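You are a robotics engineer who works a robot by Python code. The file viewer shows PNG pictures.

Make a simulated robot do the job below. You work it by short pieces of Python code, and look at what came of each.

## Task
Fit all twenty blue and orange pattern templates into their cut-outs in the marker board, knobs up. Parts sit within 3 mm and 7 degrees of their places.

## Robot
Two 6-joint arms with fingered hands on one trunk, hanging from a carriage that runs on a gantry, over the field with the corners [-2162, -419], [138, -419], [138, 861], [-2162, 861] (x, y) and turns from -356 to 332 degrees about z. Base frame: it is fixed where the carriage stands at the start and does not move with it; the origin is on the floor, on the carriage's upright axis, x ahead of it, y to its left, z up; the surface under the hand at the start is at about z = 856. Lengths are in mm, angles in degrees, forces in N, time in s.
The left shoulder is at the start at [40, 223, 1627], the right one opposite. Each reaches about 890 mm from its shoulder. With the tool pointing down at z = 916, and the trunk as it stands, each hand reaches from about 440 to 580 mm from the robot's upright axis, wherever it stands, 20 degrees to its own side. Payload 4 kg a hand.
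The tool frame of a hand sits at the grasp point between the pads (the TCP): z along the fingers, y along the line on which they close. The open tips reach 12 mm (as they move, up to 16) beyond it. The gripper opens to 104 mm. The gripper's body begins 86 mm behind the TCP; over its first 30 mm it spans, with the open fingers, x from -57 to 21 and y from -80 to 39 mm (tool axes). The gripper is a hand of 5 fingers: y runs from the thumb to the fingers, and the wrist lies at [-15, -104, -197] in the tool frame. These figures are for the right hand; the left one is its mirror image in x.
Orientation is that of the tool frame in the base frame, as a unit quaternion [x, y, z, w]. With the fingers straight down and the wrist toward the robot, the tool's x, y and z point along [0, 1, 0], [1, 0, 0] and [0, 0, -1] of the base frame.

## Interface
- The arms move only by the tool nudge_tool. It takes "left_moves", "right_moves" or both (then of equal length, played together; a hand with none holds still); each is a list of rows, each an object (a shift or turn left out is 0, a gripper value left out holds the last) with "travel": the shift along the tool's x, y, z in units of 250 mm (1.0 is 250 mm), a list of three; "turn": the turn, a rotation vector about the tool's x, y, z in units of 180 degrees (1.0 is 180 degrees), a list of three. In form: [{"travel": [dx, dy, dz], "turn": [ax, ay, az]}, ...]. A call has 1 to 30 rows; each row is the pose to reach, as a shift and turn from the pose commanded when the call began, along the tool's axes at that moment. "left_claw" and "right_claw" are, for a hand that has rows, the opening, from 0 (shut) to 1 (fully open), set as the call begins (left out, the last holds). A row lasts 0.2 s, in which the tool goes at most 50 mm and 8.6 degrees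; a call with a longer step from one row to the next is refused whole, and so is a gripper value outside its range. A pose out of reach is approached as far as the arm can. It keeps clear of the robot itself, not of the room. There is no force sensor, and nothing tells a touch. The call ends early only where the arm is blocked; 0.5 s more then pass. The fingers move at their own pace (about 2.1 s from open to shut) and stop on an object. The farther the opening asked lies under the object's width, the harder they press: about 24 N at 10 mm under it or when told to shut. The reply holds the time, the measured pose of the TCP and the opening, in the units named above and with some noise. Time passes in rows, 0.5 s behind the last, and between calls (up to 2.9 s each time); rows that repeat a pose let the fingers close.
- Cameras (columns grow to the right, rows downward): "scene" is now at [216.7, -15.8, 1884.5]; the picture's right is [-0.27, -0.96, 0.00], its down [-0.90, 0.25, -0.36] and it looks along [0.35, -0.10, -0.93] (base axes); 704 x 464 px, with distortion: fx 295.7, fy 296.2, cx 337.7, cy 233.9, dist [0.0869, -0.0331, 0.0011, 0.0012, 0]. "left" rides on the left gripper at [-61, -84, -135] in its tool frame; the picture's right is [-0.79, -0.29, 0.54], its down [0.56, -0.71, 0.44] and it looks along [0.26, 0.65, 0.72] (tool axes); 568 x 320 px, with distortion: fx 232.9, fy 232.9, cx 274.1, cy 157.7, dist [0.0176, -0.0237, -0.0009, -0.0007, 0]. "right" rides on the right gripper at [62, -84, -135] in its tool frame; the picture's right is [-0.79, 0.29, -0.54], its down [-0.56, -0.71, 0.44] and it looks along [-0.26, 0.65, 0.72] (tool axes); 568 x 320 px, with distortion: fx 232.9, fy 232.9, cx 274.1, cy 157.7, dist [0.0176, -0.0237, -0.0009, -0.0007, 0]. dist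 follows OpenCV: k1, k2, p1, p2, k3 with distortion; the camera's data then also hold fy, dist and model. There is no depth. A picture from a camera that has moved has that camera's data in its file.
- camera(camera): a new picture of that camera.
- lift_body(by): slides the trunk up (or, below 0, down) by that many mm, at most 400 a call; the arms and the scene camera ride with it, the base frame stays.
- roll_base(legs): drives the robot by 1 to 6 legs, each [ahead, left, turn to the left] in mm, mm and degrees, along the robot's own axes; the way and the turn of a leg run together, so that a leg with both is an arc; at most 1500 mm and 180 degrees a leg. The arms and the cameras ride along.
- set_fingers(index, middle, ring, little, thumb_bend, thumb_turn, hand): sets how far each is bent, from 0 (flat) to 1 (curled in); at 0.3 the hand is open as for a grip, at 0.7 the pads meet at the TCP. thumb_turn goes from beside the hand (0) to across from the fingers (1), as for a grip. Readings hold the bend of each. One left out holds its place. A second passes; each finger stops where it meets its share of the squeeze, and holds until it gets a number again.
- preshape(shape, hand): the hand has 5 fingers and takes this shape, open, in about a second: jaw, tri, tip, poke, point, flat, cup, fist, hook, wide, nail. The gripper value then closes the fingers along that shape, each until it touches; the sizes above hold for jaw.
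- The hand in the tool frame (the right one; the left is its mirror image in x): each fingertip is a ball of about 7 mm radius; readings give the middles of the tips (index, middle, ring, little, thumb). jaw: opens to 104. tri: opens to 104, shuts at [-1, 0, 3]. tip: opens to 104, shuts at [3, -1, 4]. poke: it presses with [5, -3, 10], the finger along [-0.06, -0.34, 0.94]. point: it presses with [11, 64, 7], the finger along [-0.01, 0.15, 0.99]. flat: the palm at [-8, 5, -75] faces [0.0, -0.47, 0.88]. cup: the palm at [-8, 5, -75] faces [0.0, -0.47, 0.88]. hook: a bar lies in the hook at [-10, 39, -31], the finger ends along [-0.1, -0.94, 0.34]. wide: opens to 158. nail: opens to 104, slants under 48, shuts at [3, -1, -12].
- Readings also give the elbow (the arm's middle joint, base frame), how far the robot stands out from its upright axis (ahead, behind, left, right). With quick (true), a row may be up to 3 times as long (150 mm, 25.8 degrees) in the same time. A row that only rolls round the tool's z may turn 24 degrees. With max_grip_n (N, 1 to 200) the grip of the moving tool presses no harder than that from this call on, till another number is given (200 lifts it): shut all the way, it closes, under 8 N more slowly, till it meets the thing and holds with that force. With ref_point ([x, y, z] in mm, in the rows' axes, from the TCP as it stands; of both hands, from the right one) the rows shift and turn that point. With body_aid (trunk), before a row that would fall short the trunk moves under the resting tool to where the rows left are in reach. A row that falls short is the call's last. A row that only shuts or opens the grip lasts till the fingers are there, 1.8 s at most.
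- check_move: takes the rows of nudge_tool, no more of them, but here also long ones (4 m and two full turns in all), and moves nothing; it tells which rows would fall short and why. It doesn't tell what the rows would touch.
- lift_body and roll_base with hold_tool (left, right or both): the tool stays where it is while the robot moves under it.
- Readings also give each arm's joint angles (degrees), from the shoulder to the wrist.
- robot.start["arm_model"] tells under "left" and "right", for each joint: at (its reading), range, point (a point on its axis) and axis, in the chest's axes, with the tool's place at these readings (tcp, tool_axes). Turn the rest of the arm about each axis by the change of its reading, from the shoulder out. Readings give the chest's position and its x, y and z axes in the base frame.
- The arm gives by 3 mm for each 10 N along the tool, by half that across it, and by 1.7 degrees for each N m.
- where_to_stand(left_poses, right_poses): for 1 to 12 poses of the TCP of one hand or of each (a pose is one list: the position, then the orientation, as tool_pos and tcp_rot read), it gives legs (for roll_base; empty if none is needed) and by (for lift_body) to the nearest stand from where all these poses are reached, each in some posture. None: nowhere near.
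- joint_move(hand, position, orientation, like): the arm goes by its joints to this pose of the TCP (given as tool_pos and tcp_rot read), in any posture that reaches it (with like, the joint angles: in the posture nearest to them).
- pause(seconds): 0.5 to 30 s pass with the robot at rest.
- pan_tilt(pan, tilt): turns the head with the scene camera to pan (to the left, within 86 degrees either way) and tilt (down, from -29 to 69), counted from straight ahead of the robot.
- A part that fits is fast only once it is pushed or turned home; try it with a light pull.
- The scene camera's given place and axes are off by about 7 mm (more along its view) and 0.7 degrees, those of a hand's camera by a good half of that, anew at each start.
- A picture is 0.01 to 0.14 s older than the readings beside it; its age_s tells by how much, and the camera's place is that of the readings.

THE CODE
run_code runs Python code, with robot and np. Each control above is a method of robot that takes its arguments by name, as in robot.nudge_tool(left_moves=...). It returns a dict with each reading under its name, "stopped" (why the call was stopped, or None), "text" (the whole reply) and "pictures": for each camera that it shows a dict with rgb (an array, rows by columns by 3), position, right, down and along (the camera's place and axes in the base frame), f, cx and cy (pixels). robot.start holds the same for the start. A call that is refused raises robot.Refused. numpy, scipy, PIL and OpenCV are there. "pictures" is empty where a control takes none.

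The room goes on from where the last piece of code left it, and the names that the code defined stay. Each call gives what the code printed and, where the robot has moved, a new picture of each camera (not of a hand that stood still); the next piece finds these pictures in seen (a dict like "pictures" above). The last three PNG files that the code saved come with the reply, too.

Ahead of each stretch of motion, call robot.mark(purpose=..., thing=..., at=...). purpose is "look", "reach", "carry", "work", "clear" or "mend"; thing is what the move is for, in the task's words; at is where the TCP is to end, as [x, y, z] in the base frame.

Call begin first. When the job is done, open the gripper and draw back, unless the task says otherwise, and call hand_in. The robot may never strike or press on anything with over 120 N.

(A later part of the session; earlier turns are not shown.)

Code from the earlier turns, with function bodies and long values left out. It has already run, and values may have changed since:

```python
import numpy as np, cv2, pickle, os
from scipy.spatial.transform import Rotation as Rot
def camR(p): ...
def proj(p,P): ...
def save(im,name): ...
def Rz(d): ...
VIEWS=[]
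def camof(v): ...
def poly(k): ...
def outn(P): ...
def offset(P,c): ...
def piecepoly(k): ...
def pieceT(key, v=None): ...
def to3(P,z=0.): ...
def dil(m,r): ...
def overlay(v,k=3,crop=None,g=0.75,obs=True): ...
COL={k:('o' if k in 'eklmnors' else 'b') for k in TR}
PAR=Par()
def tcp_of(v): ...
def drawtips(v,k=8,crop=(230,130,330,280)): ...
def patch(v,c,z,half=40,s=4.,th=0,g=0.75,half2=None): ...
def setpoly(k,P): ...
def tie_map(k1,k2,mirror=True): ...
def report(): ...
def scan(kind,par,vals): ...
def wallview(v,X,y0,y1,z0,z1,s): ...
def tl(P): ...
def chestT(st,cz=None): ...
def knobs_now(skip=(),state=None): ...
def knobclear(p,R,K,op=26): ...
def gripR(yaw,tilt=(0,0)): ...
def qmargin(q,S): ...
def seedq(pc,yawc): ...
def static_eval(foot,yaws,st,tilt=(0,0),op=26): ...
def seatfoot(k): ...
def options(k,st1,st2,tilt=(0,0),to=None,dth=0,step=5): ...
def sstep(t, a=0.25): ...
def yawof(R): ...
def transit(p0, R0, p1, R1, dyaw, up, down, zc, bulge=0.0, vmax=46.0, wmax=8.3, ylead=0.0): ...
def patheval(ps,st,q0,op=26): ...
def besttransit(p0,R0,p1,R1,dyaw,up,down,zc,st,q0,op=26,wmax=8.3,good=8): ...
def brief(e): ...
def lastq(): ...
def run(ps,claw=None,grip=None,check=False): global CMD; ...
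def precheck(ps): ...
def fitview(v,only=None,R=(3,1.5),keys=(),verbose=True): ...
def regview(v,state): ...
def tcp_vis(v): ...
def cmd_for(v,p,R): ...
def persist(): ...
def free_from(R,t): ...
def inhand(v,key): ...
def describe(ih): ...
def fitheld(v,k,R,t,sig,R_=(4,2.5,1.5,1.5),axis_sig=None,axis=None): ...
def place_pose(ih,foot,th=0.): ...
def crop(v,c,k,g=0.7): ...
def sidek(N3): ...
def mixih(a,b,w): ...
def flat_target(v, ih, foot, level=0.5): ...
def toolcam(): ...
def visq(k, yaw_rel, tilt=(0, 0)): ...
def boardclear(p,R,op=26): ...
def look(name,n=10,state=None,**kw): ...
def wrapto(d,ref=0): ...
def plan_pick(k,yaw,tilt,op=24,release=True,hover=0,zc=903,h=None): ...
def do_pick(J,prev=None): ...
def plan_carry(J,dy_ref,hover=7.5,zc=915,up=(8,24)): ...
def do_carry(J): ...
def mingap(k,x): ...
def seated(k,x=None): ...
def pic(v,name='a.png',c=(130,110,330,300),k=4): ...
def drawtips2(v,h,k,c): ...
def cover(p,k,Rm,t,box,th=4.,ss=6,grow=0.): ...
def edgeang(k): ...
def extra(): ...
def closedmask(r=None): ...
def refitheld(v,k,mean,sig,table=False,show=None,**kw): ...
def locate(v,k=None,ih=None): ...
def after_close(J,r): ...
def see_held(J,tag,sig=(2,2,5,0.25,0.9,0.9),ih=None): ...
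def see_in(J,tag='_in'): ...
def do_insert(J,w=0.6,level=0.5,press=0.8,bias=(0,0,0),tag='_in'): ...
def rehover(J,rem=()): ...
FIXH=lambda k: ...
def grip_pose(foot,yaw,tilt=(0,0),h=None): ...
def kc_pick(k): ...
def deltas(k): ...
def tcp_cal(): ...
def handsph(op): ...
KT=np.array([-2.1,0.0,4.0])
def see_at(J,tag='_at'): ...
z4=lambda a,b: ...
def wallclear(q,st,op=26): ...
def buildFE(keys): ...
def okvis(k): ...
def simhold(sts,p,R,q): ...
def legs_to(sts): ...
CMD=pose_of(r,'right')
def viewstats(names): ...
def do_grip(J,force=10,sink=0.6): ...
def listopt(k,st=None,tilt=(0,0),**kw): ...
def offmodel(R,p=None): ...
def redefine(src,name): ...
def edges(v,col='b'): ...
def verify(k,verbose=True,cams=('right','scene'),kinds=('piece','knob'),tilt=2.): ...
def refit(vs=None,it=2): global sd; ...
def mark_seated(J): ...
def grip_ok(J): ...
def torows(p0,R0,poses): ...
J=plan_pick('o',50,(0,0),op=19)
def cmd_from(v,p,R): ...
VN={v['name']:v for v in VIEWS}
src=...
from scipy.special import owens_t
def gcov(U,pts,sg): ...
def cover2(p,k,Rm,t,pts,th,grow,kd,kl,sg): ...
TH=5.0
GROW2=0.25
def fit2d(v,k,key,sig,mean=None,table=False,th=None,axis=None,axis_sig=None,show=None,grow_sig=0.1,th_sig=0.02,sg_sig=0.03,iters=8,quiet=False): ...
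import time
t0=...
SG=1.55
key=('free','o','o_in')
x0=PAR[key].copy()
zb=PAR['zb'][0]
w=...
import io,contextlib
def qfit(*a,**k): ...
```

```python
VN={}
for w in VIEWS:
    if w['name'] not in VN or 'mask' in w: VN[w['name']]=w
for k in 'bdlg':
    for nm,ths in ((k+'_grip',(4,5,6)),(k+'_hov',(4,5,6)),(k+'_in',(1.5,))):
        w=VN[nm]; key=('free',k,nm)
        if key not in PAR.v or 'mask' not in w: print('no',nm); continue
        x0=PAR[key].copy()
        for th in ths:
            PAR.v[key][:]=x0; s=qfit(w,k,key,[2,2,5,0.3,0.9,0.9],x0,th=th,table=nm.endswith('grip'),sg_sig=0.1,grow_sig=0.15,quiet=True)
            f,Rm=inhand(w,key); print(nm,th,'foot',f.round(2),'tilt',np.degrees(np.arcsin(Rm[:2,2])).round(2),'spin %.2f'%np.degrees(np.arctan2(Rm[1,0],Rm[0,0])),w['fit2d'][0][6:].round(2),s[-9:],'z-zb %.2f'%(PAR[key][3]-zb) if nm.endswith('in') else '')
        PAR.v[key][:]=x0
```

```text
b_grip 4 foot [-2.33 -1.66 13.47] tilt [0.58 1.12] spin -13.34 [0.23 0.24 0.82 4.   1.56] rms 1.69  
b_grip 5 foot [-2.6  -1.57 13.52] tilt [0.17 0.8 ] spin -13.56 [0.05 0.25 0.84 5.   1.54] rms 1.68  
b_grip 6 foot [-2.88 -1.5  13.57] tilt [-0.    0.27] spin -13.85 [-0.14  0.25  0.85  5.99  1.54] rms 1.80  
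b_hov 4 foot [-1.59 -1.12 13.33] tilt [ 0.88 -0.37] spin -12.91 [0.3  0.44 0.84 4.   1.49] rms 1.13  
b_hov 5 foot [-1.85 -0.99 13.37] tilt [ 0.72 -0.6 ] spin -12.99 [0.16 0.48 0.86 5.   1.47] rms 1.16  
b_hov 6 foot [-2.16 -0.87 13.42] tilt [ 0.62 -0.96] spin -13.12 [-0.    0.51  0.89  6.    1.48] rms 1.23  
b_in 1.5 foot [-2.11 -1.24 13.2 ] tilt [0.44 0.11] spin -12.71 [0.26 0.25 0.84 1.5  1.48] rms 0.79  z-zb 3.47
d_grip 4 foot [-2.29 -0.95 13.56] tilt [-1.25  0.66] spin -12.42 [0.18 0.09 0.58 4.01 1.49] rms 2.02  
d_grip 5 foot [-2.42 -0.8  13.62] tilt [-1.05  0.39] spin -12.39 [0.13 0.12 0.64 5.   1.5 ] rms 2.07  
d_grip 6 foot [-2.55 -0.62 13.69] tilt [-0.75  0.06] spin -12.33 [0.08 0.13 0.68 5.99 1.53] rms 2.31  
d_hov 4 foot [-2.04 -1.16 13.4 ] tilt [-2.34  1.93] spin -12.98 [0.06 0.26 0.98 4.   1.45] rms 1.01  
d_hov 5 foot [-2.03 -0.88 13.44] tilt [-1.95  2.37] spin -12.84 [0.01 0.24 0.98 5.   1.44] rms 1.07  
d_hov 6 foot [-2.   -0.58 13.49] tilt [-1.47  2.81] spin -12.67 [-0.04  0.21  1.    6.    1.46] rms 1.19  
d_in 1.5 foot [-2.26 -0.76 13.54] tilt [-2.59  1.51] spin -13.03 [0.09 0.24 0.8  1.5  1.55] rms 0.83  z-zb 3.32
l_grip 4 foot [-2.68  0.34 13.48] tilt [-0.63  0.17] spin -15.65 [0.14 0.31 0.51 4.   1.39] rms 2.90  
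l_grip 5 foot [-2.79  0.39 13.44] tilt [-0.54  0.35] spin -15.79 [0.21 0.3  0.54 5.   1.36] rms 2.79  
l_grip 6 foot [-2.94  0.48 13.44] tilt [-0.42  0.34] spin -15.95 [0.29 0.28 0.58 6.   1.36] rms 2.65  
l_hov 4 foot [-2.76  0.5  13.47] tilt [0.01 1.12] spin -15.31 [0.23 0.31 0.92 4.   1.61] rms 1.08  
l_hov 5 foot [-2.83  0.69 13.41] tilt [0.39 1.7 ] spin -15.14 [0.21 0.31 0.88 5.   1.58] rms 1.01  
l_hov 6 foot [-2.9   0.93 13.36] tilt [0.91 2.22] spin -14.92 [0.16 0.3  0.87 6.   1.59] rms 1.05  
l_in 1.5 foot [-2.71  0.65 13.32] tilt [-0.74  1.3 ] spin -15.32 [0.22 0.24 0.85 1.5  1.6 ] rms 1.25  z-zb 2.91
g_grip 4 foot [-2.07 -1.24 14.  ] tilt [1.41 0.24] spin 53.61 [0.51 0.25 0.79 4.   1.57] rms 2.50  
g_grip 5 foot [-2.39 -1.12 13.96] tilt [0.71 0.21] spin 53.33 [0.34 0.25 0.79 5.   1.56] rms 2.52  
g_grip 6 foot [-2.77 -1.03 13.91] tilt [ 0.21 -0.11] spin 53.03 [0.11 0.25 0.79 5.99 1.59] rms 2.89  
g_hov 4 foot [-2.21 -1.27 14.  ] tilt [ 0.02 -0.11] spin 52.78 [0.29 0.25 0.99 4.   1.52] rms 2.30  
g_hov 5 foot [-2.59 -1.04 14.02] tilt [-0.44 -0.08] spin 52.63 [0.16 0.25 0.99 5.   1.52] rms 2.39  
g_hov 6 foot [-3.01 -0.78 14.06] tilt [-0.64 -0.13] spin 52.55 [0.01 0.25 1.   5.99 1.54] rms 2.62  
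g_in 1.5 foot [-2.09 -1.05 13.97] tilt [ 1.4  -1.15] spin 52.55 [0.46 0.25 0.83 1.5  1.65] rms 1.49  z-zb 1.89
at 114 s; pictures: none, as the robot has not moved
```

```python
TH=4.7
def ofree(w):
    key=('free','o',w['name']); x0=PAR[key].copy(); m=x0.copy(); m[4:]=[0,0.8]
    fit2d(w,'o',key,[3,3,5,2,1.2,1.5],m,th=4.8,sg_sig=0.1,grow_sig=0.1,quiet=True); x=PAR[key].copy(); PAR.v[key][:]=x0; return x
xi=ofree(VN['o_in']); BIAS=xi-np.array([424.63,-537.55,-2.37,861.9,0,0]); print(BIAS.round(2))
xh=ofree(VN['o_hov'])-BIAS; x2=ofree(VN['o_hov2'])-BIAS; sf=seatfoot('o'); s6=np.r_[sf[:2],0,zb,0,0]
print('hov',(xh-s6).round(2),'hov2',(x2-s6).round(2))
w=VN['o_hov2']; key=J['key']; PAR.v[key][:]=x2; J['ih']=inhand(w,key); print(describe(J['ih']))
pt,Rt=flat_target(w,J['ih'],sf,0.5); pc,Rc=cmd_for(w,pt,Rt); print(pc-CMD[0],np.degrees(Rot.from_matrix(Rc@CMD[1].T).as_rotvec()))
```

```text
fit2d o [ 425.47 -536.67   -3.11  863.14   -0.32    1.03] grow,kd,kl,th,sg [0.34 0.25 0.82 4.8  1.57] sd [0.28 0.17 0.34 0.2  0.81 0.48] px 2862 rms 1.17 
[ 0.84  0.88 -0.74  1.24 -0.32  1.03]
fit2d o [ 423.22 -537.04   -0.69  866.02    1.03    0.55] grow,kd,kl,th,sg [0.28 0.25 0.93 4.8  1.57] sd [0.27 0.19 0.34 0.23 0.79 0.47] px 2803 rms 1.02 
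fit2d o [ 425.88 -535.97   -1.88  864.44    0.38    1.77] grow,kd,kl,th,sg [0.31 0.25 0.85 4.8  1.59] sd [0.28 0.17 0.34 0.21 0.82 0.49] px 2851 rms 1.13 
hov [-1.81 -1.98  0.05  8.41  1.35 -0.48] hov2 [ 0.86 -0.91 -1.14  6.84  0.7   0.74]
foot [-2.91  1.24 15.45] axis@tips [-2.69  1.31] tilt(x,y) [1.09 0.38] spin 32.35
[-1.00577863  1.03150796 -5.34553674] [-0.33823605 -0.38121006  1.13998149]
at 114 s; pictures: none, as the robot has not moved
```

```python
r=run([(CMD[0]+[0,0,2.5],CMD[1]),(pc+[0,0,8.0],Rc),(pc+[0,0,6.2],Rc)])
print(np.array(r['right_fingertips'])[[0,1,4]].tolist())
v=see_held(J,'_hov3',ih=inhand(VN['o_in'],('free','o','o_in'))); rehover(J)
x3=ofree(v)-BIAS; sf=seatfoot('o'); zb=PAR['zb'][0]; s6=np.r_[sf[:2],0,zb,0,0]; print('corrected',(x3-s6).round(2))
save(np.hstack([crop(w_,(185,115,345,315),4,0.6) for w_ in (VN['o_hov2'],v)]),'a.png')
```

```text
[[5.9, 8.6, 3.9], [-9.3, 8.3, 3.6], [1.2, -10.0, 2.9]]
o_hov3 t 115.5 tcp [ 426.75 -532.38  881.86] yaw -57.76 err [-1.42  0.41 -0.43] [-0.02 -0.04 -0.18] read-cam [ 2.3  0.2 -1.2] open 4.8 cz 1488.1
located (439, 0.14)
fit2d o [ 424.42 -534.77    1.27  865.82    0.07   -0.02] grow,kd,kl,th,sg [0.36 0.25 0.92 4.7  1.56] sd [0.24 0.13 0.28 0.16 0.65 0.41] px 2825 rms 1.20 
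   foot [-2.42  0.65 14.41] axis@tips [-2.26  0.67] tilt(x,y) [0.89 0.12] spin 30.95
   was foot [-2.07  0.09 14.45] axis@tips [-2.06  0.07] tilt(x,y) [ 0.05 -0.12] spin 28.38
   off seat: xy [0.21 1.18] spin 1.27 height 8.01 tilt [ 0.1 -0. ] | vis-cmd [-2.26 -0.25 -2.02]
   off seat: xy [0.2 1.2] spin 1.27 height 8.06 tilt [ 0.1 -0. ] mad 0.13 zs-zb [1.5]
fit2d o [ 424.59 -534.8     1.05  865.79    0.02    0.3 ] grow,kd,kl,th,sg [0.32 0.25 0.93 4.8  1.57] sd [0.26 0.17 0.32 0.21 0.79 0.46] px 2822 rms 1.19 
corrected [-0.45  0.3   1.8   8.32  0.34 -0.73]
at 116 s; pictures: scene, b.png, a.png
```

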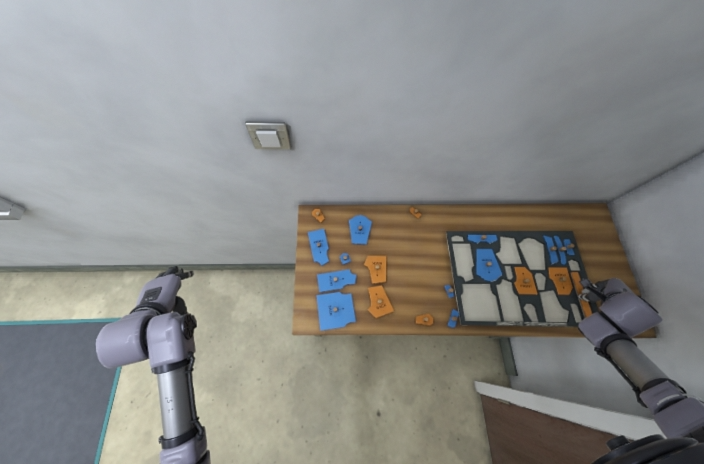

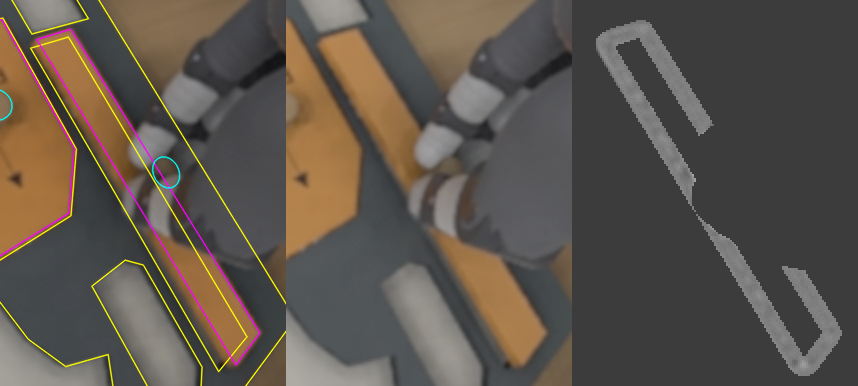

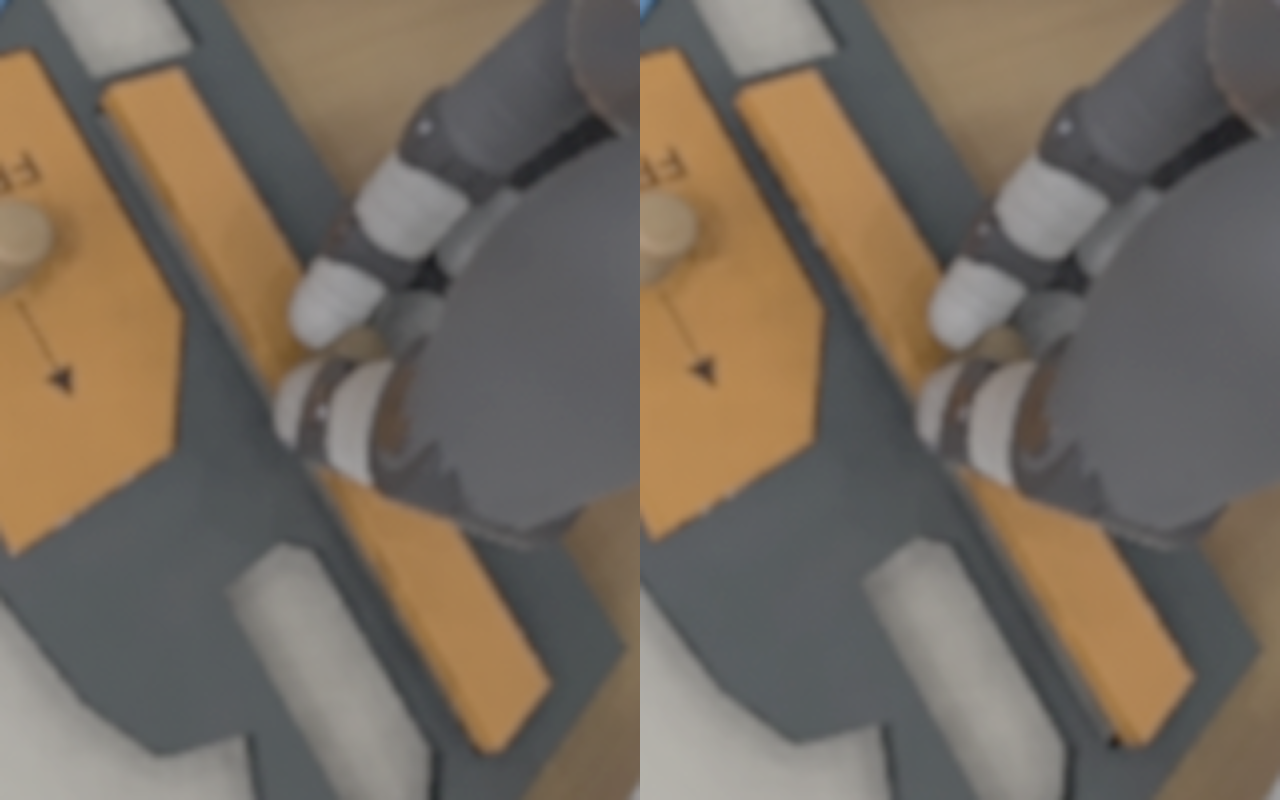

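```python
w=v; key=J['key']; xm=ofree(w)-0.5*BIAS; PAR.v[key][:]=xm; J['ih']=inhand(w,key); print((xm-s6).round(2),describe(J['ih']))
pt,Rt=flat_target(w,J['ih'],sf+[-0.2,0,0],1.0); J['pt']=pt
def tilted(a,h,ax=(0,1,0)):
    Q=Rot.from_rotvec(np.radians(a)*np.array(ax,float)).as_matrix(); return cmd_from(w,sf+Q@(pt-sf)+[0,0,h],Q@Rt)
rows=[tilted(1.3,8.6),tilted(1.6,8.0),tilted(1.6,6.0),tilted(1.5,4.0),tilted(1.0,2.2)]
for p_,R_ in rows: print((p_-CMD[0]).round(2),np.degrees(Rot.from_matrix(R_@CMD[1].T).as_rotvec()).round(2))
robot.mark(purpose='carry',thing='orange waistband template',at=[float(x) for x in pt.round()])
r=run(rows); print(np.array(r['right_fingertips'])[[0,1,4]].tolist())
J['pt']=pt+[0,0,2.2]; v=see_in(J,'_in2'); J['pt']=pt
save(np.hstack([crop(w_,(185,115,345,315),4,0.6) for w_ in (w,v)]),'a.png')
```

```text
fit2d o [ 424.59 -534.8     1.05  865.79    0.02    0.3 ] grow,kd,kl,th,sg [0.32 0.25 0.93 4.8  1.57] sd [0.26 0.17 0.32 0.21 0.79 0.46] px 2822 rms 1.19 
[-0.03  0.74  1.42  8.94  0.18 -0.22] foot [-2.87  0.91 15.02] axis@tips [-2.74  0.93] tilt(x,y) [0.67 0.1 ] spin 30.79
[ 0.28 -0.74  1.1 ] [-0.19  1.52 -1.42]
[ 0.36 -0.74  0.49] [-0.2   1.82 -1.42]
[ 0.36 -0.74 -1.51] [-0.2   1.82 -1.42]
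[ 0.34 -0.74 -3.51] [-0.19  1.72 -1.42]
[ 0.2  -0.74 -5.29] [-0.19  1.22 -1.42]
[[5.9, 8.6, 3.9], [-9.3, 8.3, 3.6], [1.2, -10.0, 2.9]]
o_in2 t 117.0 tcp [ 428.23 -533.66  876.01] yaw -58.86 err [-0.15 -0.12 -0.99] [0.24 0.07 0.14] read-cam [ 0.8  0.1 -0.5] open 4.8 cz 1488.1
fit2d o [ 426.59 -536.24   -2.68  859.05   -0.52    4.54] grow,kd,kl,th,sg [0.48 0.25 0.76 2.62 1.57] sd [0.27 0.14 0.32 0.18 0.66 0.46] px 2789 rms 1.62 
   foot [-0.59  1.75 14.79] axis@tips [0.16 1.96] tilt(x,y) [4.   1.14] spin 33.92
(447, 0.12) hand over target [ 0.49 -0.79 -1.11] | template: xy [ 2.39 -0.26] spin -2.68 over board top 2.83 tilt [-0.5  4.5] gap -2.42
at 117 s; pictures: scene, right, b.png, a.png
```

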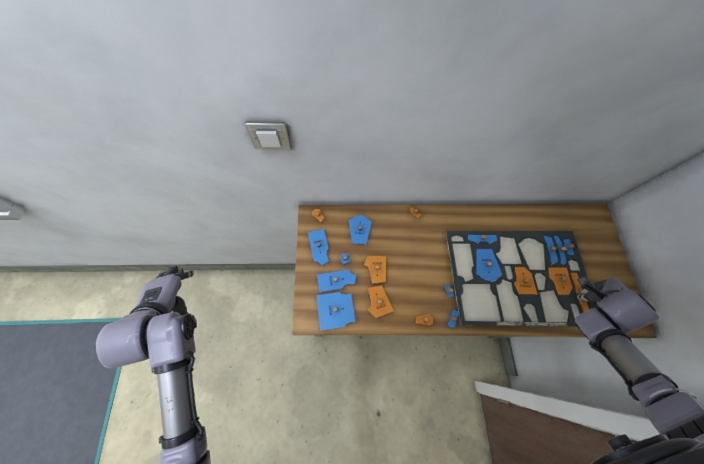

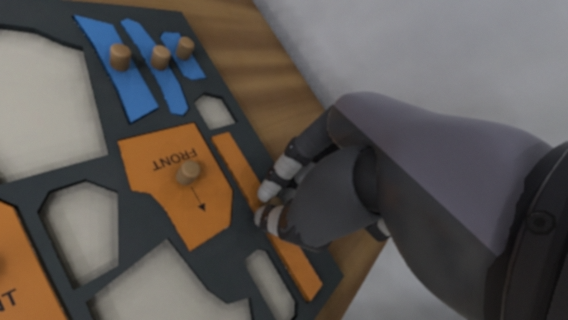

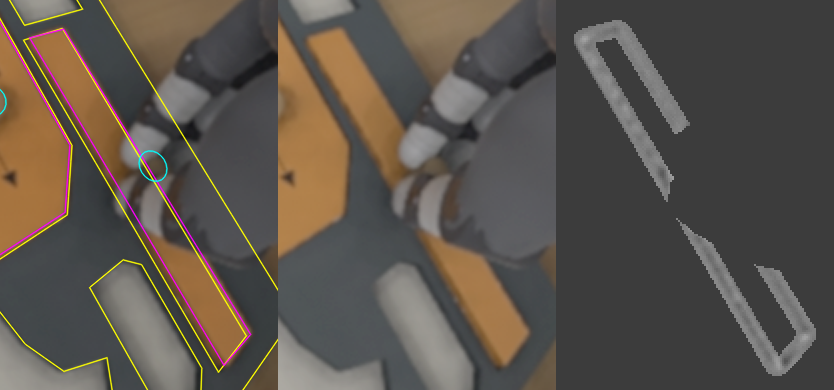

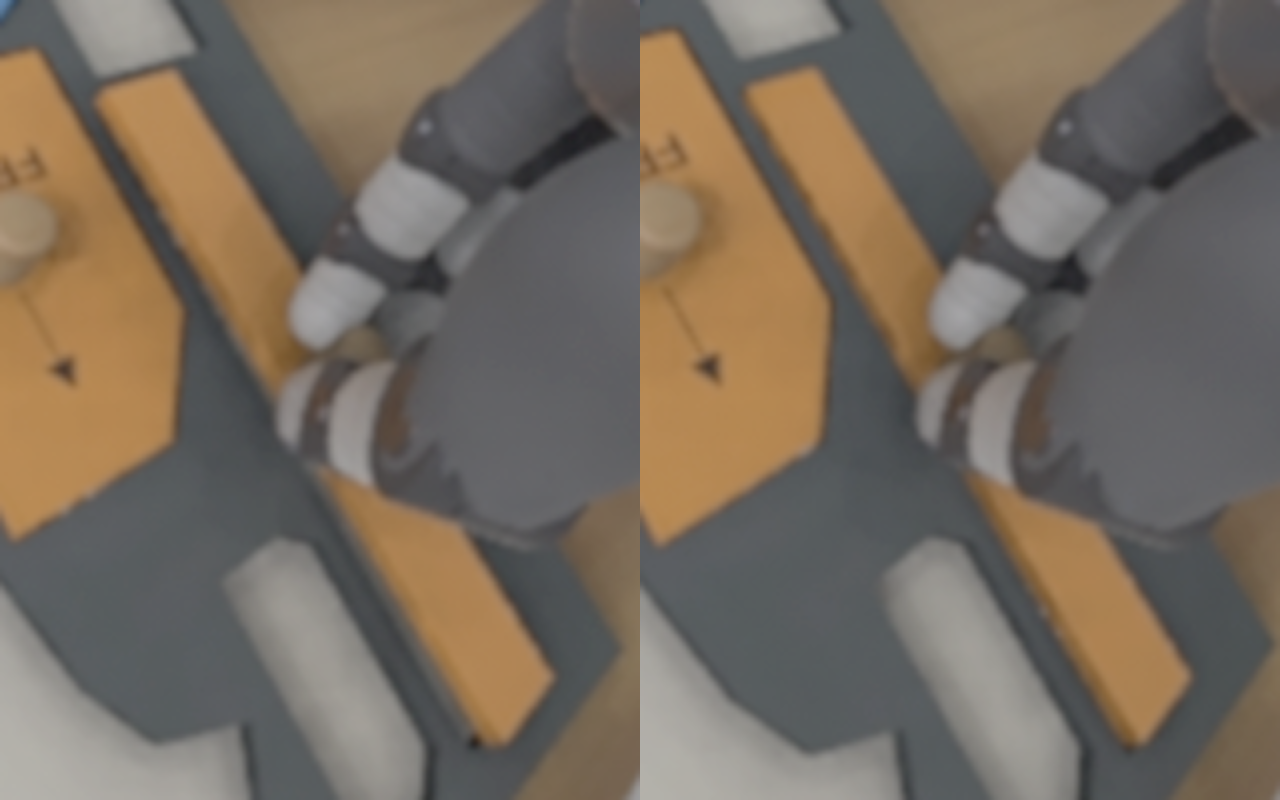

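```python
rows=[tilted(0.4,1.4),tilted(0.0,0.2)]
rows=[(p_+[-0.3,0.3,0],R_) for p_,R_ in rows]
r=run(rows); print(np.array(r['right_fingertips'])[[0,1,4]].tolist())
w3=w; v=see_in(J,'_in3')
save(np.hstack([crop(w_,(185,115,345,315),4,0.6) for w_ in (VIEWS[-2],v)]),'a.png')
```

```text
[[5.9, 8.6, 3.9], [-9.3, 8.8, 2.9], [0.2, -10.4, 2.6]]
o_in3 t 117.8 tcp [ 426.96 -534.15  874.45] yaw -58.88 err [-0.86 -0.91 -0.58] [0.08 0.07 0.12] read-cam [ 0.1  0.3 -0.5] open 5.9 cz 1488.1
fit2d o [ 424.81 -536.02   -1.33  858.4    -0.21    2.57] grow,kd,kl,th,sg [0.48 0.25 0.76 1.7  1.57] sd [0.27 0.13 0.32 0.18 0.62 0.46] px 2721 rms 1.66 
   foot [-1.18  1.24 14.55] axis@tips [-0.63  1.43] tilt(x,y) [2.96 0.99] spin 32.58
(444, 0.13) hand over target [-0.78 -0.67  0.19] | template: xy [ 0.61 -0.04] spin -1.33 over board top 2.18 tilt [-0.2  2.6] gap -0.45
at 118 s; pictures: scene, b.png, a.png
```

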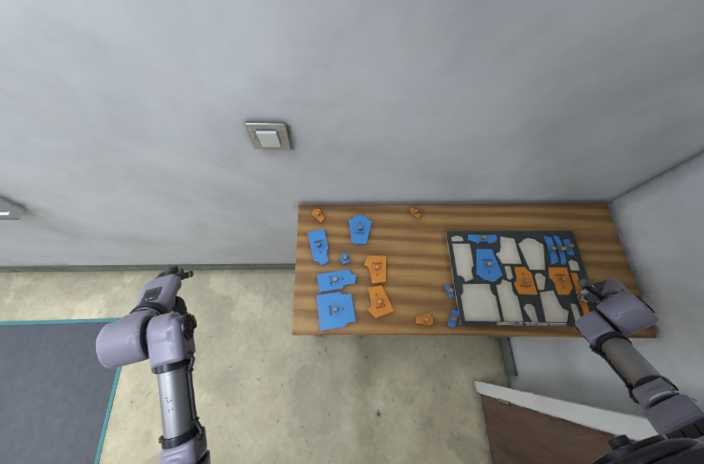

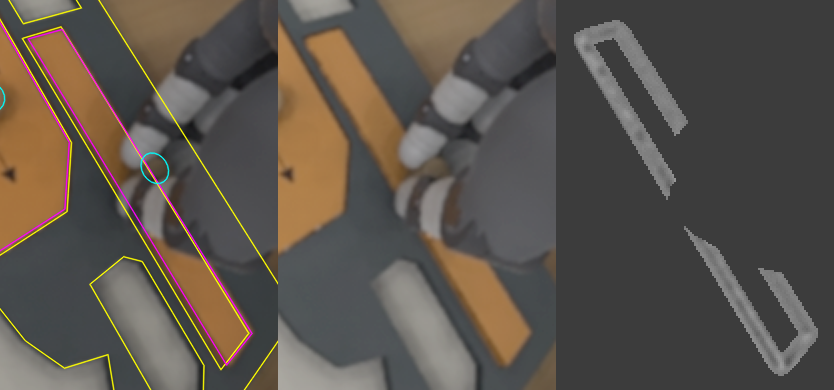

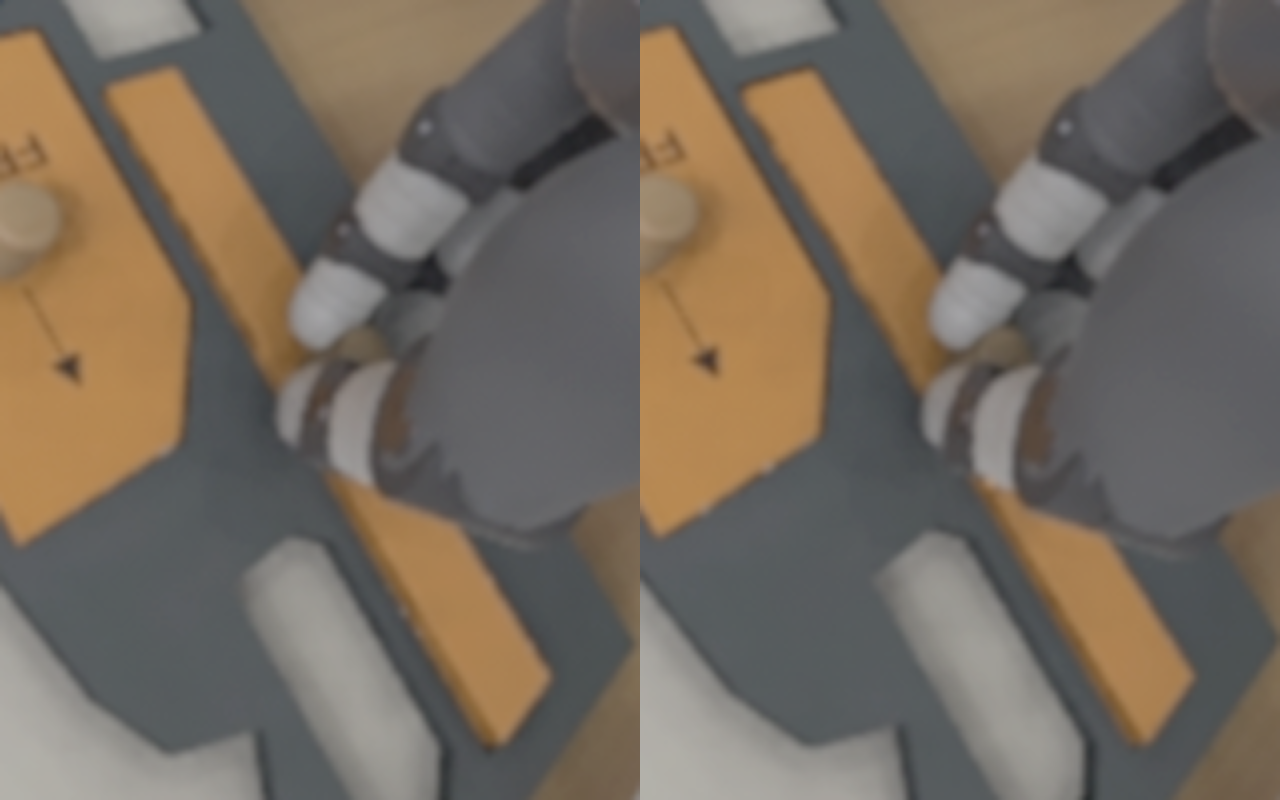

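```python
src='''
def cover2(p,k,Rm,t,pts,th,grow,kd,kl,sg):
    P=offset(piecepoly(k),grow); n,_=outn(P); N3=to3(n)@Rm.T; ks=np.clip(kd+(kl-kd)*(sidek(N3)-0.15)/0.8,0,1.0); Q=np.roll(P,-1,0); P0=piecepoly(k)
    ns=np.maximum(1,np.ceil(np.linalg.norm(P0-np.roll(P0,-1,0),axis=1)/(20 if POCKET else 45))).astype(int); Xs=[to3(np.linspace(P[i],Q[i],ns[i]+1))@Rm.T+t for i in range(len(P))]
    top=gcov(proj(p,np.vstack([X[:-1] for X in Xs])),pts,sg); s=np.zeros(len(pts)); a=np.zeros(len(pts)); C=poly(k); nc,_=outn(C); zb=PAR['zb'][0]
    for i,X in enumerate(Xs):
        if N3[i]@(p['position']-X[0])>0:
            d=np.full(len(X),th)
            if POCKET:
                c=p['position']-X; g=(C[i]-X[:,:2])@nc[i]; e=X[:,2]-zb+POCKET*np.maximum(g,0)*c[:,2]/np.maximum(c[:,:2]@nc[i],5); d=th-np.logaddexp(0,(th-np.logaddexp(0,e*4)/4)*4)/4
            U=proj(p,np.vstack([X,(X-d[:,None]*Rm[:,2])[::-1]])); m=((pts>U.min(0)-5*sg)&(pts<U.max(0)+5*sg)).all(1)
            if m.any(): c=gcov(U,pts[m],sg); a[m]+=c; s[m]+=c*ks[i]
    f=np.minimum(1,(1-top).clip(0)/np.maximum(a,1e-6)); return top+s*f,1-top-a*f
POCKET=0
def pocketfit(w,k,x0=None,sig=(2,2,3,1.5,2,2),pk=0.7,show=None,keep=False):
    global POCKET
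    key=('free',k,w['name']); old=PAR[key].copy() if key in PAR.v else None; sf=seatfoot(k)
    m=np.r_[sf[:2],0,PAR['zb'][0]+1.5,0,0] if x0 is None else np.array(x0,float); PAR.add(key,m,list(sig)); POCKET=pk
    try: s=qfit(w,k,key,list(sig),m,sg_sig=0.1,grow_sig=0.1,quiet=True,show=show)
    finally: POCKET=0
    x=PAR[key].copy(); Rm,t=pieceT(key); Z=(to3(piecepoly(k))@Rm.T+t)[:,2]-PAR['zb'][0]; sd=np.sqrt(np.diag(w['fit2d'][1]))[:6]
    print(w['name'],k,'xy',(x[:2]-sf[:2]).round(2),'spin %.2f'%x[2],'top %.2f'%(x[3]-PAR['zb'][0]),'tilt',x[4:].round(1),'corners %.1f..%.1f'%(Z.min(),Z.max()),'gap %.2f'%mingap(k,x),'sd',sd.round(1),'grow %.2f'%w['fit2d'][0][6],s[-9:])
    if old is not None and not keep: PAR.v[key][:]=old
    return x
'''
open('/workdir/runs/start0/lib15.py','a').write(src); exec(src)
VN={}
for w in VIEWS:
    if w['name'] not in VN or 'mask' in w: VN[w['name']]=w
print(np.allclose(outn(poly('o'))[0],outn(piecepoly('o'))[0],atol=0.02))
for pk in (0.3,1.0):
    for nm,k in [('o_in2','o'),('o_in3','o'),('g_in','g'),('l_in','l'),('d_in','d'),('b_in','b')]:
        pocketfit(VN[nm],k,pk=pk,show='b.png' if nm=='o_in3' else None)
    w=VN['o_in3']
    for k in 'nghi':
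        st=w['state'][k]; pocketfit(w,k,pk=pk); w['state'][k]=st
```

```text
True
o_in2 o xy [ 0.83 -0.34] spin -0.49 top 3.28 tilt [1.  1.8] corners 0.9..5.6 gap 0.27 sd [0.1 0.2 0.1 0.2 0.9 0.2] grow 0.29 rms 2.14 
o_in3 o xy [-0.27 -0.11] spin -0.07 top 2.64 tilt [1.1 1.1] corners 1.2..4.1 gap 0.94 sd [0.1 0.2 0.1 0.2 0.9 0.2] grow 0.27 rms 2.97 
g_in g xy [ 0.5  -0.07] spin 0.42 top 2.65 tilt [-0.7 -0.1] corners 2.5..2.8 gap 0.74 sd [0.1 0.3 0.2 0.3 1.  0.4] grow 0.24 rms 1.21 
l_in l xy [-0.2  -0.62] spin -0.85 top 1.85 tilt [0.8 0.4] corners 1.3..2.5 gap 0.26 sd [0.2 0.2 0.2 0.4 0.6 0.5] grow 0.29 rms 1.22 
d_in d xy [ 0.07 -0.65] spin -0.19 top 2.01 tilt [0.2 0.5] corners 1.5..2.5 gap 0.41 sd [0.2 0.2 0.2 0.3 0.7 0.4] grow 0.29 rms 0.78 
b_in b xy [ 0.64 -0.64] spin -0.22 top 1.75 tilt [-0.6  1.7] corners 1.0..2.4 gap 0.40 sd [0.4 0.2 0.4 0.6 0.8 1.3] grow 0.33 rms 0.80 
o_in3 n xy [-0.35  0.58] spin 0.01 top 2.10 tilt [ 0.  -0.2] corners 1.9..2.3 gap 0.56 sd [0.1 0.1 0.1 0.3 0.2 0.2] grow 0.43 rms 1.20 
o_in3 g xy [ 0.96 -1.11] spin 0.08 top 1.37 tilt [-0.6 -0.2] corners 1.1..1.6 gap -0.07 sd [0.4 0.2 0.1 0.4 0.6 0.2] grow 0.39 rms 2.48 
o_in3 h xy [ 0.71 -0.35] spin -0.31 top 1.29 tilt [ 0.  -0.2] corners 1.2..1.4 gap 0.27 sd [0.3 0.2 0.1 0.3 1.4 0.2] grow 0.27 rms 2.18 
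o_in3 i xy [ 0.14 -0.57] spin 1.22 top 0.99 tilt [-0.2 -1. ] corners 0.6..1.5 gap 0.12 sd [0.3 0.2 0.6 0.4 1.4 0.5] grow 0.24 rms 3.37 
o_in2 o xy [1.7  0.19] spin -1.53 top 3.57 tilt [-3.7  3.4] corners -1.0..8.1 gap -0.85 sd [0.3 0.2 0.4 0.2 0.8 0.6] grow 0.11 rms 2.33 
o_in3 o xy [-0.06  0.45] spin -0.29 top 2.97 tilt [-2.4  1.4] corners 0.9..5.0 gap 0.41 sd [0.4 0.2 0.5 0.2 0.7 0.7] grow 0.17 rms 3.31 
g_in g xy [ 0.5  -0.21] spin 0.40 top 2.31 tilt [-1.8 -0.2] corners 1.8..2.8 gap 0.70 sd [0.1 0.5 0.5 0.6 0.8 0.8] grow 0.31 rms 1.19 
l_in l xy [-0.07 -0.43] spin -1.02 top 2.17 tilt [0.7 0.4] corners 1.7..2.7 gap 0.38 sd [0.3 0.2 0.2 0.5 0.5 0.5] grow 0.25 rms 1.31 
d_in d xy [ 0.14 -0.48] spin -0.20 top 2.17 tilt [0.1 0.3] corners 1.9..2.4 gap 0.56 sd [0.3 0.3 0.2 0.4 0.5 0.5] grow 0.26 rms 0.82 
b_in b xy [ 0.88 -0.64] spin -0.54 top 2.29 tilt [0.2 1.1] corners 1.9..2.7 gap -0.06 sd [0.4 0.2 0.3 0.6 0.6 1.3] grow 0.30 rms 0.85 
o_in3 n xy [-0.52  0.94] spin -0.12 top 2.79 tilt [-0.3 -0.1] corners 2.7..3.0 gap 0.16 sd [0.1 0.2 0.1 0.4 0.2 0.2] grow 0.29 rms 1.22 
o_in3 g xy [ 0.6  -1.06] spin -0.01 top 1.70 tilt [-0.9 -0.2] corners 1.4..2.0 gap 0.14 sd [0.7 0.4 0.1 0.9 0.6 0.3] grow 0.29 rms 2.60 
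o_in3 h xy [0.32 0.09] spin -0.24 top 1.70 tilt [-2.3 -0.2] corners 1.1..2.1 gap 0.89 sd [0.8 0.6 0.3 1.  1.  0.4] grow 0.27 rms 2.20 
o_in3 i xy [ 0.07 -0.39] spin 0.88 top 1.12 tilt [-1.3 -0.8] corners 0.7..1.7 gap 0.45 sd [0.9 0.8 0.7 1.  1.2 0.6] grow 0.24 rms 3.56
at 118 s; pictures: b.png
```

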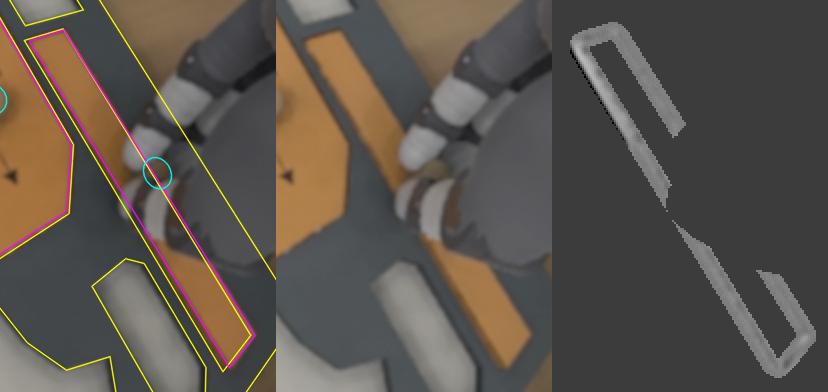

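```python
def about(p0,Q,d=(0,0,0)): return (p0+Q@(CMD[0]-p0)+d,Q@CMD[1])
f0=CMD[0]+CMD[1]@np.array([-2.5,0.9,14.5])
rows=[about(f0,Rz(0.2),[0.4,0,0.8]),about(f0,Rz(0.45),[1.1,-0.1,0.6]),about(f0,Rz(0.45),[1.1,-0.1,-1.0])]
robot.mark(purpose='work',thing='orange waistband template',at=[float(x) for x in J['pt'].round()])
r=run(rows); print(np.array(r['right_fingertips'])[[0,1,4]].tolist())
v=see_in(J,'_in4'); x=pocketfit(v,'o',pk=0.3)
save(np.hstack([crop(w_,(185,115,345,315),4,0.6) for w_ in (VIEWS[-2],v)]),'a.png')
```

```text
[[5.9, 8.6, 3.9], [-9.3, 8.8, 2.9], [0.2, -10.4, 2.6]]
o_in4 t 118.7 tcp [ 428.29 -533.76  874.09] yaw -58.71 err [-0.61 -0.43  0.06] [ 0.17  0.1  -0.16] read-cam [0.4 0.4 0.1] open 5.8 cz 1488.2
fit2d o [ 425.7  -536.08   -0.71  857.88   -0.49    1.59] grow,kd,kl,th,sg [0.5  0.25 0.84 1.15 1.56] sd [0.25 0.13 0.3  0.17 0.58 0.44] px 2697 rms 1.47 
   foot [-1.91  1.04 14.52] axis@tips [-1.49  1.08] tilt(x,y) [2.29 0.23] spin 31.96
(443, 0.12) hand over target [ 0.83 -0.52 -0.35] | template: xy [ 1.5  -0.09] spin -0.71 over board top 1.66 tilt [-0.5  1.6] gap -0.38
o_in4 o xy [ 0.96 -0.12] spin 0.07 top 2.14 tilt [0.6 0.6] corners 1.3..3.0 gap 0.24 sd [0.1 0.2 0.1 0.2 1.  0.2] grow 0.29 rms 3.33
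at 119 s; pictures: scene, b.png, a.png
```

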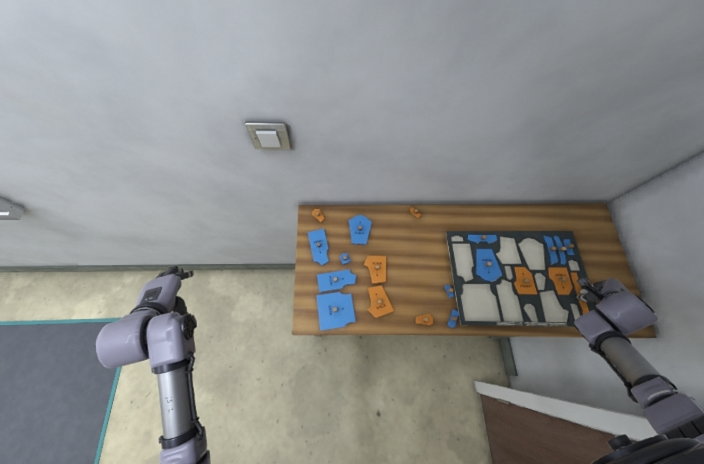

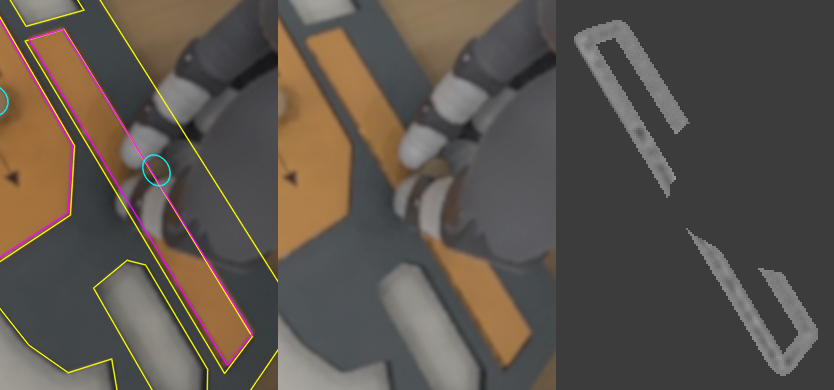

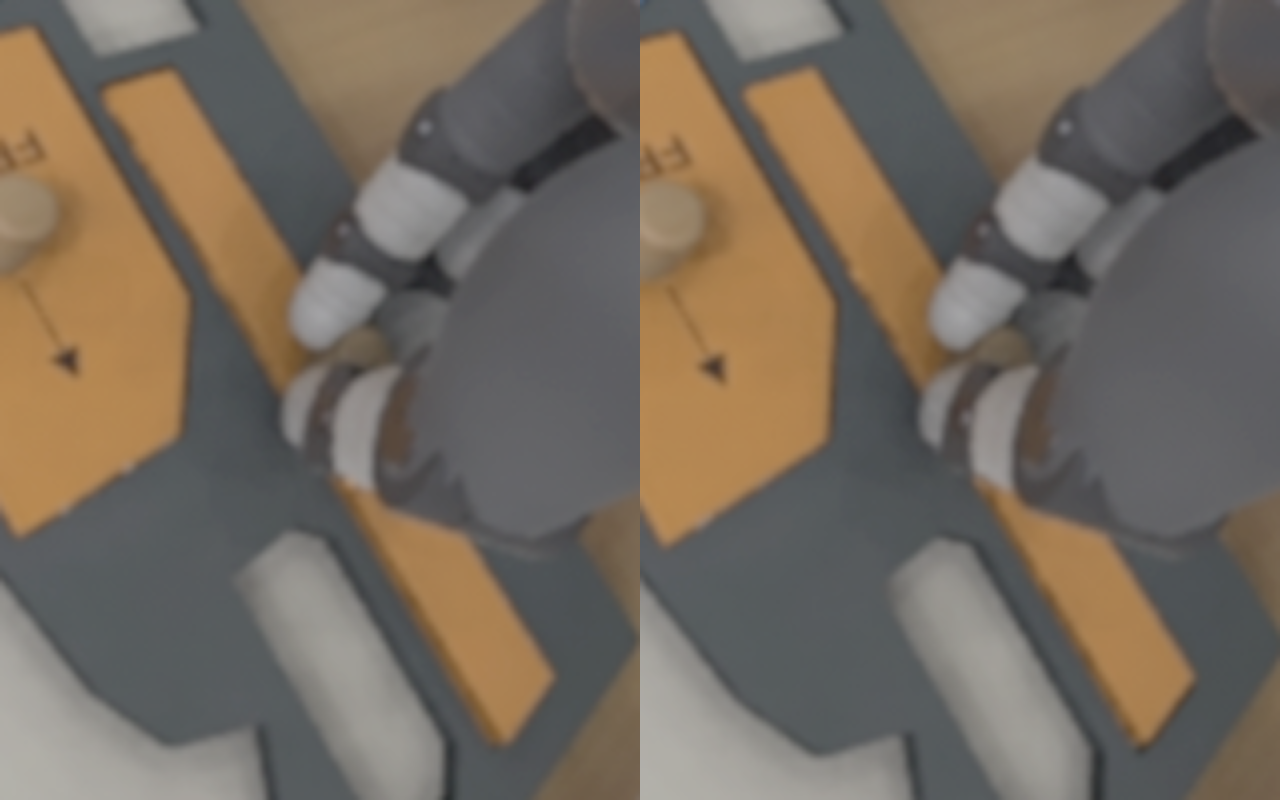

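```python
r=run([(CMD[0]+[0,0,-1.6],CMD[1])]); print(np.array(r['right_fingertips'])[[0,1,4]].tolist())
v=see_in(J,'_in5'); x=pocketfit(v,'o',pk=0.3)
save(np.hstack([crop(w_,(185,115,345,315),4,0.6) for w_ in (VIEWS[-2],v)]),'a.png')
```

```text
[[5.3, 7.3, 3.9], [-9.9, 7.9, 2.9], [0.2, -10.4, 2.6]]
o_in5 t 119.0 tcp [ 428.63 -534.13  873.73] yaw -58.69 err [-0.26 -0.8   1.3 ] [ 0.14  0.05 -0.14] read-cam [0.5 0.3 0.2] open 5.8 cz 1488.2
fit2d o [ 425.82 -536.25   -0.7   857.66   -0.52    1.65] grow,kd,kl,th,sg [0.55 0.25 0.84 0.9  1.57] sd [0.25 0.13 0.3  0.17 0.57 0.44] px 2712 rms 1.43 
   foot [-2.   0.7 14.4] axis@tips [-1.57  0.75] tilt(x,y) [2.37 0.3 ] spin 31.96
(446, 0.14) hand over target [ 1.19 -0.92 -0.69] | template: xy [ 1.61 -0.26] spin -0.70 over board top 1.44 tilt [-0.5  1.7] gap -0.50
o_in5 o xy [ 1.08 -0.24] spin 0.10 top 2.02 tilt [0.7 0.7] corners 1.1..3.0 gap 0.11 sd [0.1 0.2 0.1 0.2 0.9 0.2] grow 0.31 rms 3.33
at 119 s; pictures: scene, b.png, a.png
```

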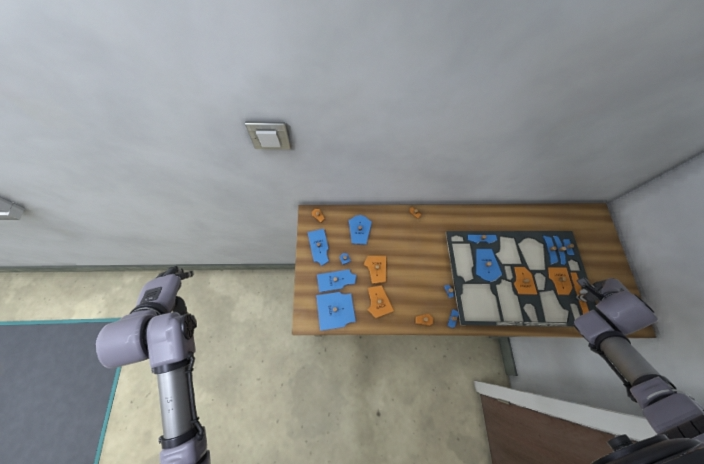

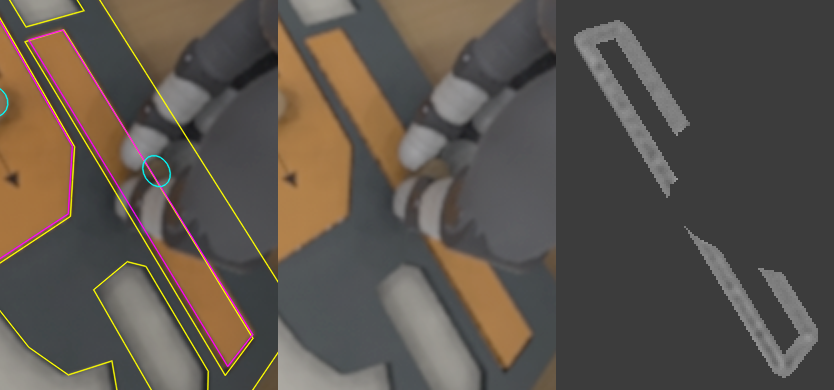

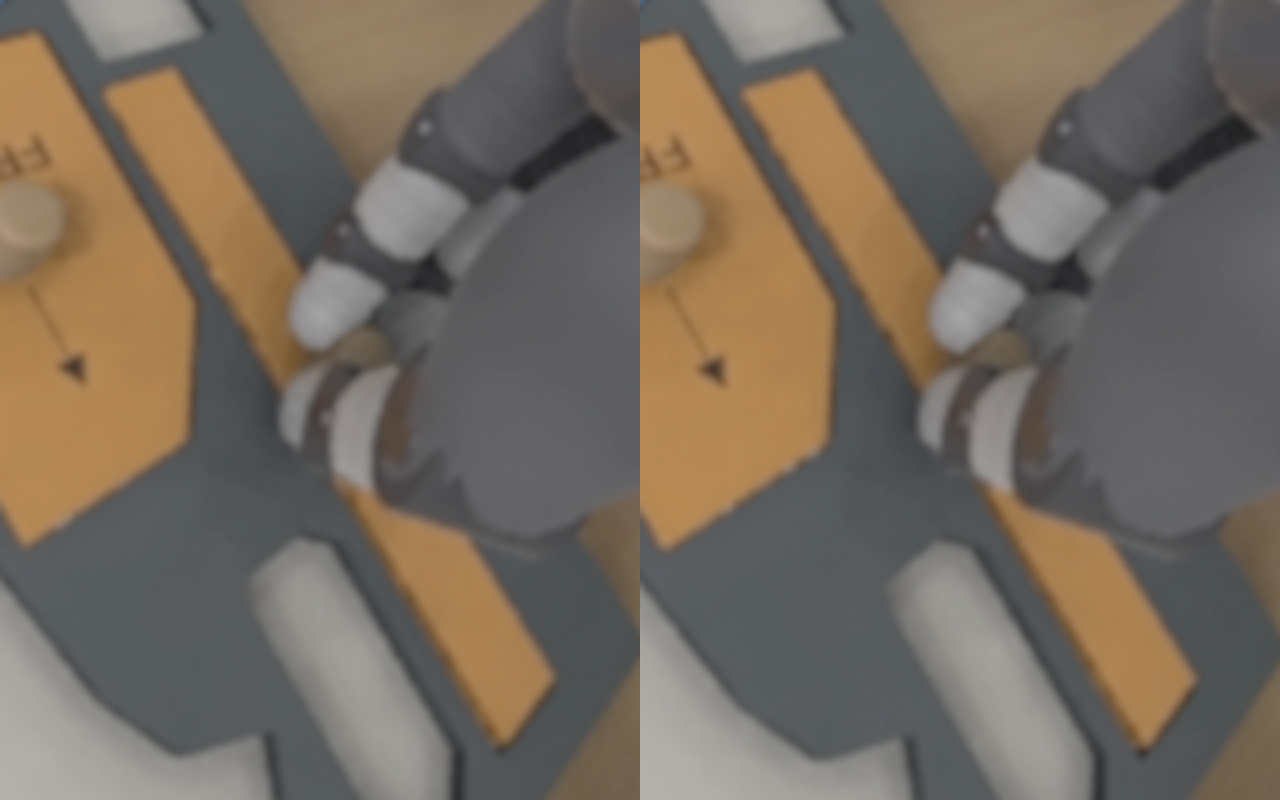

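```python
s=open('/workdir/runs/start0/lib15.py').read()
s=s.replace("TH=5.0; GROW2=0.25; SG=1.16","TH=4.7; GROW2=0.27; SG=1.55")
s=s.replace("    def setx(x): PAR.v[key][:]=x[:nx]; return pieceT(key)\n","""    nb=np.zeros((320,568),np.uint8)
    for j,kj in v['state'].items():
        if j!=k and COL[j]==COL[k]:
            Rj,tj=pieceT(kj); X=to3(dense(piecepoly(j),15))@Rj.T+tj
            if np.linalg.norm(tj-t)<170:
                for dz in (0,2 if kj[0]=='seat' else 4.5):
                    u=proj(p,X-[0,0,dz])
                    if np.isfinite(u).all() and np.abs(u).max()<1500: cv2.fillPoly(nb,[(u*16).astype(np.int32)],255,8,4)
    a_,b_=cover(p,k,Rm,t,box,th); hard|=dil(((nb[lo[1]:hi[1],lo[0]:hi[0]]>0)&(b_>0.6)).astype(np.uint8),3)>0
    def setx(x): PAR.v[key][:]=x[:nx]; return pieceT(key)
""")
s+='''
def qfit(*a,**k):
    f=io.StringIO()
    with contextlib.redirect_stdout(f): fit2d(*a,**k)
    return f.getvalue().split('\\n')[0]
def cmd_from(v,p,R):
    t,Rv=tcp_vis(v); return v['cmd'][0]+p-t,R@Rv.T@v['cmd'][1]
def aim(J,w,level,bias):
    k=J['k']; v=J['v']; ih=mixih(J['ih0'],J['ih'],w); pt,Rt=flat_target(v,ih,seatfoot(k)+[bias[0],bias[1],0],level)
    if bias[2]: f=seatfoot(k); pt=f+Rz(bias[2])@(pt-f); Rt=Rz(bias[2])@Rt
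    pc,Rc=cmd_for(v,pt,Rt); J['pt']=pt
    print('correction',(pc-CMD[0]).round(2),np.degrees(Rot.from_matrix(Rc@CMD[1].T).as_rotvec()).round(2)); return pc,Rc,CMD[0][2]-pc[2]
def approach(J,h=6.8,w=0.9,level=0.8,bias=(0,0,0)):
    pc,Rc,h0=aim(J,w,level,bias); J['na']=J.get('na',1)+1
    r=run([(pc+[0,0,max(h0-0.5,h+0.5)],Rc),(pc+[0,0,h],Rc)]); print('tips',np.array(r['right_fingertips'])[[0,1,4]].tolist())
    v=see_held(J,'_hov%d'%J['na'],ih=mixih(J['ih0'],J['ih'],0.7)); rehover(J); return v
def do_insert(J,w=0.9,level=0.7,press=0.7,bias=(0,0,0),tag='_in'):
    pc,Rc,h0=aim(J,w,level,bias)
    r=run([(pc+[0,0,max(h0-0.5,6.)],Rc),(pc+[0,0,4.6],Rc),(pc+[0,0,2.2],Rc),(pc+[0,0,-press],Rc)]); print('tips',np.array(r['right_fingertips'])[[0,1,4]].tolist())
    return see_in(J,tag)
def see_in(J,tag='_in'):
    global POCKET
    k=J['k']; pt=J['pt']; v=look(k+tag,state=J['st']); vk=('view',v['name'],'right'); C=camR(v); PAR.v[vk][3:]=C.T@(pt-tcp_of(v)[0]); v['mask']=closedmask(v['read'])
    ih=J['ih']; n=locate(v,k,ih); t,R=tcp_vis(v); m=free_from(R@ih[1],t+R@ih[0]); print(n,'hand over target',(t-pt).round(2))
    J['x']=pocketfit(v,k,m,sig=(2,2,3,0.5,1.5,1.5),pk=0.3,show='b.png',keep=True); J['vin']=v; print('  ',describe(inhand(v,('free',k,v['name']))))
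    return v
'''
open('/workdir/runs/start0/lib15.py','w').write(s); exec(s)
J['x']=pocketfit(v,'o',pk=0.3,show='b.png')
mark_seated(J)
for y in (72,80): J2=plan_pick('s',y,(0,0),op=19)
```

```text
o_in5 o xy [ 0.98 -0.21] spin 0.24 top 2.09 tilt [0.9 0.5] corners 1.3..2.8 gap 0.19 sd [0.1 0.2 0.1 0.2 1.  0.2] grow 0.32 rms 0.92 
s orange BACK (2) dyaw 131 {'score': 15.5, 'm': 15.5, 'w': 86.3, 'dq': 16.4, 'n': 23, 'b': (0, 0)} knobs 19.8 board 183.9 vis (0.13, 50)
s orange BACK (2) dyaw 139 {'score': 13.6, 'm': 13.6, 'w': 85.9, 'dq': 16.7, 'n': 24, 'b': (0, 0)} knobs 20.0 board 183.9 vis (0.13, 52)
at 119 s; pictures: b.png
```

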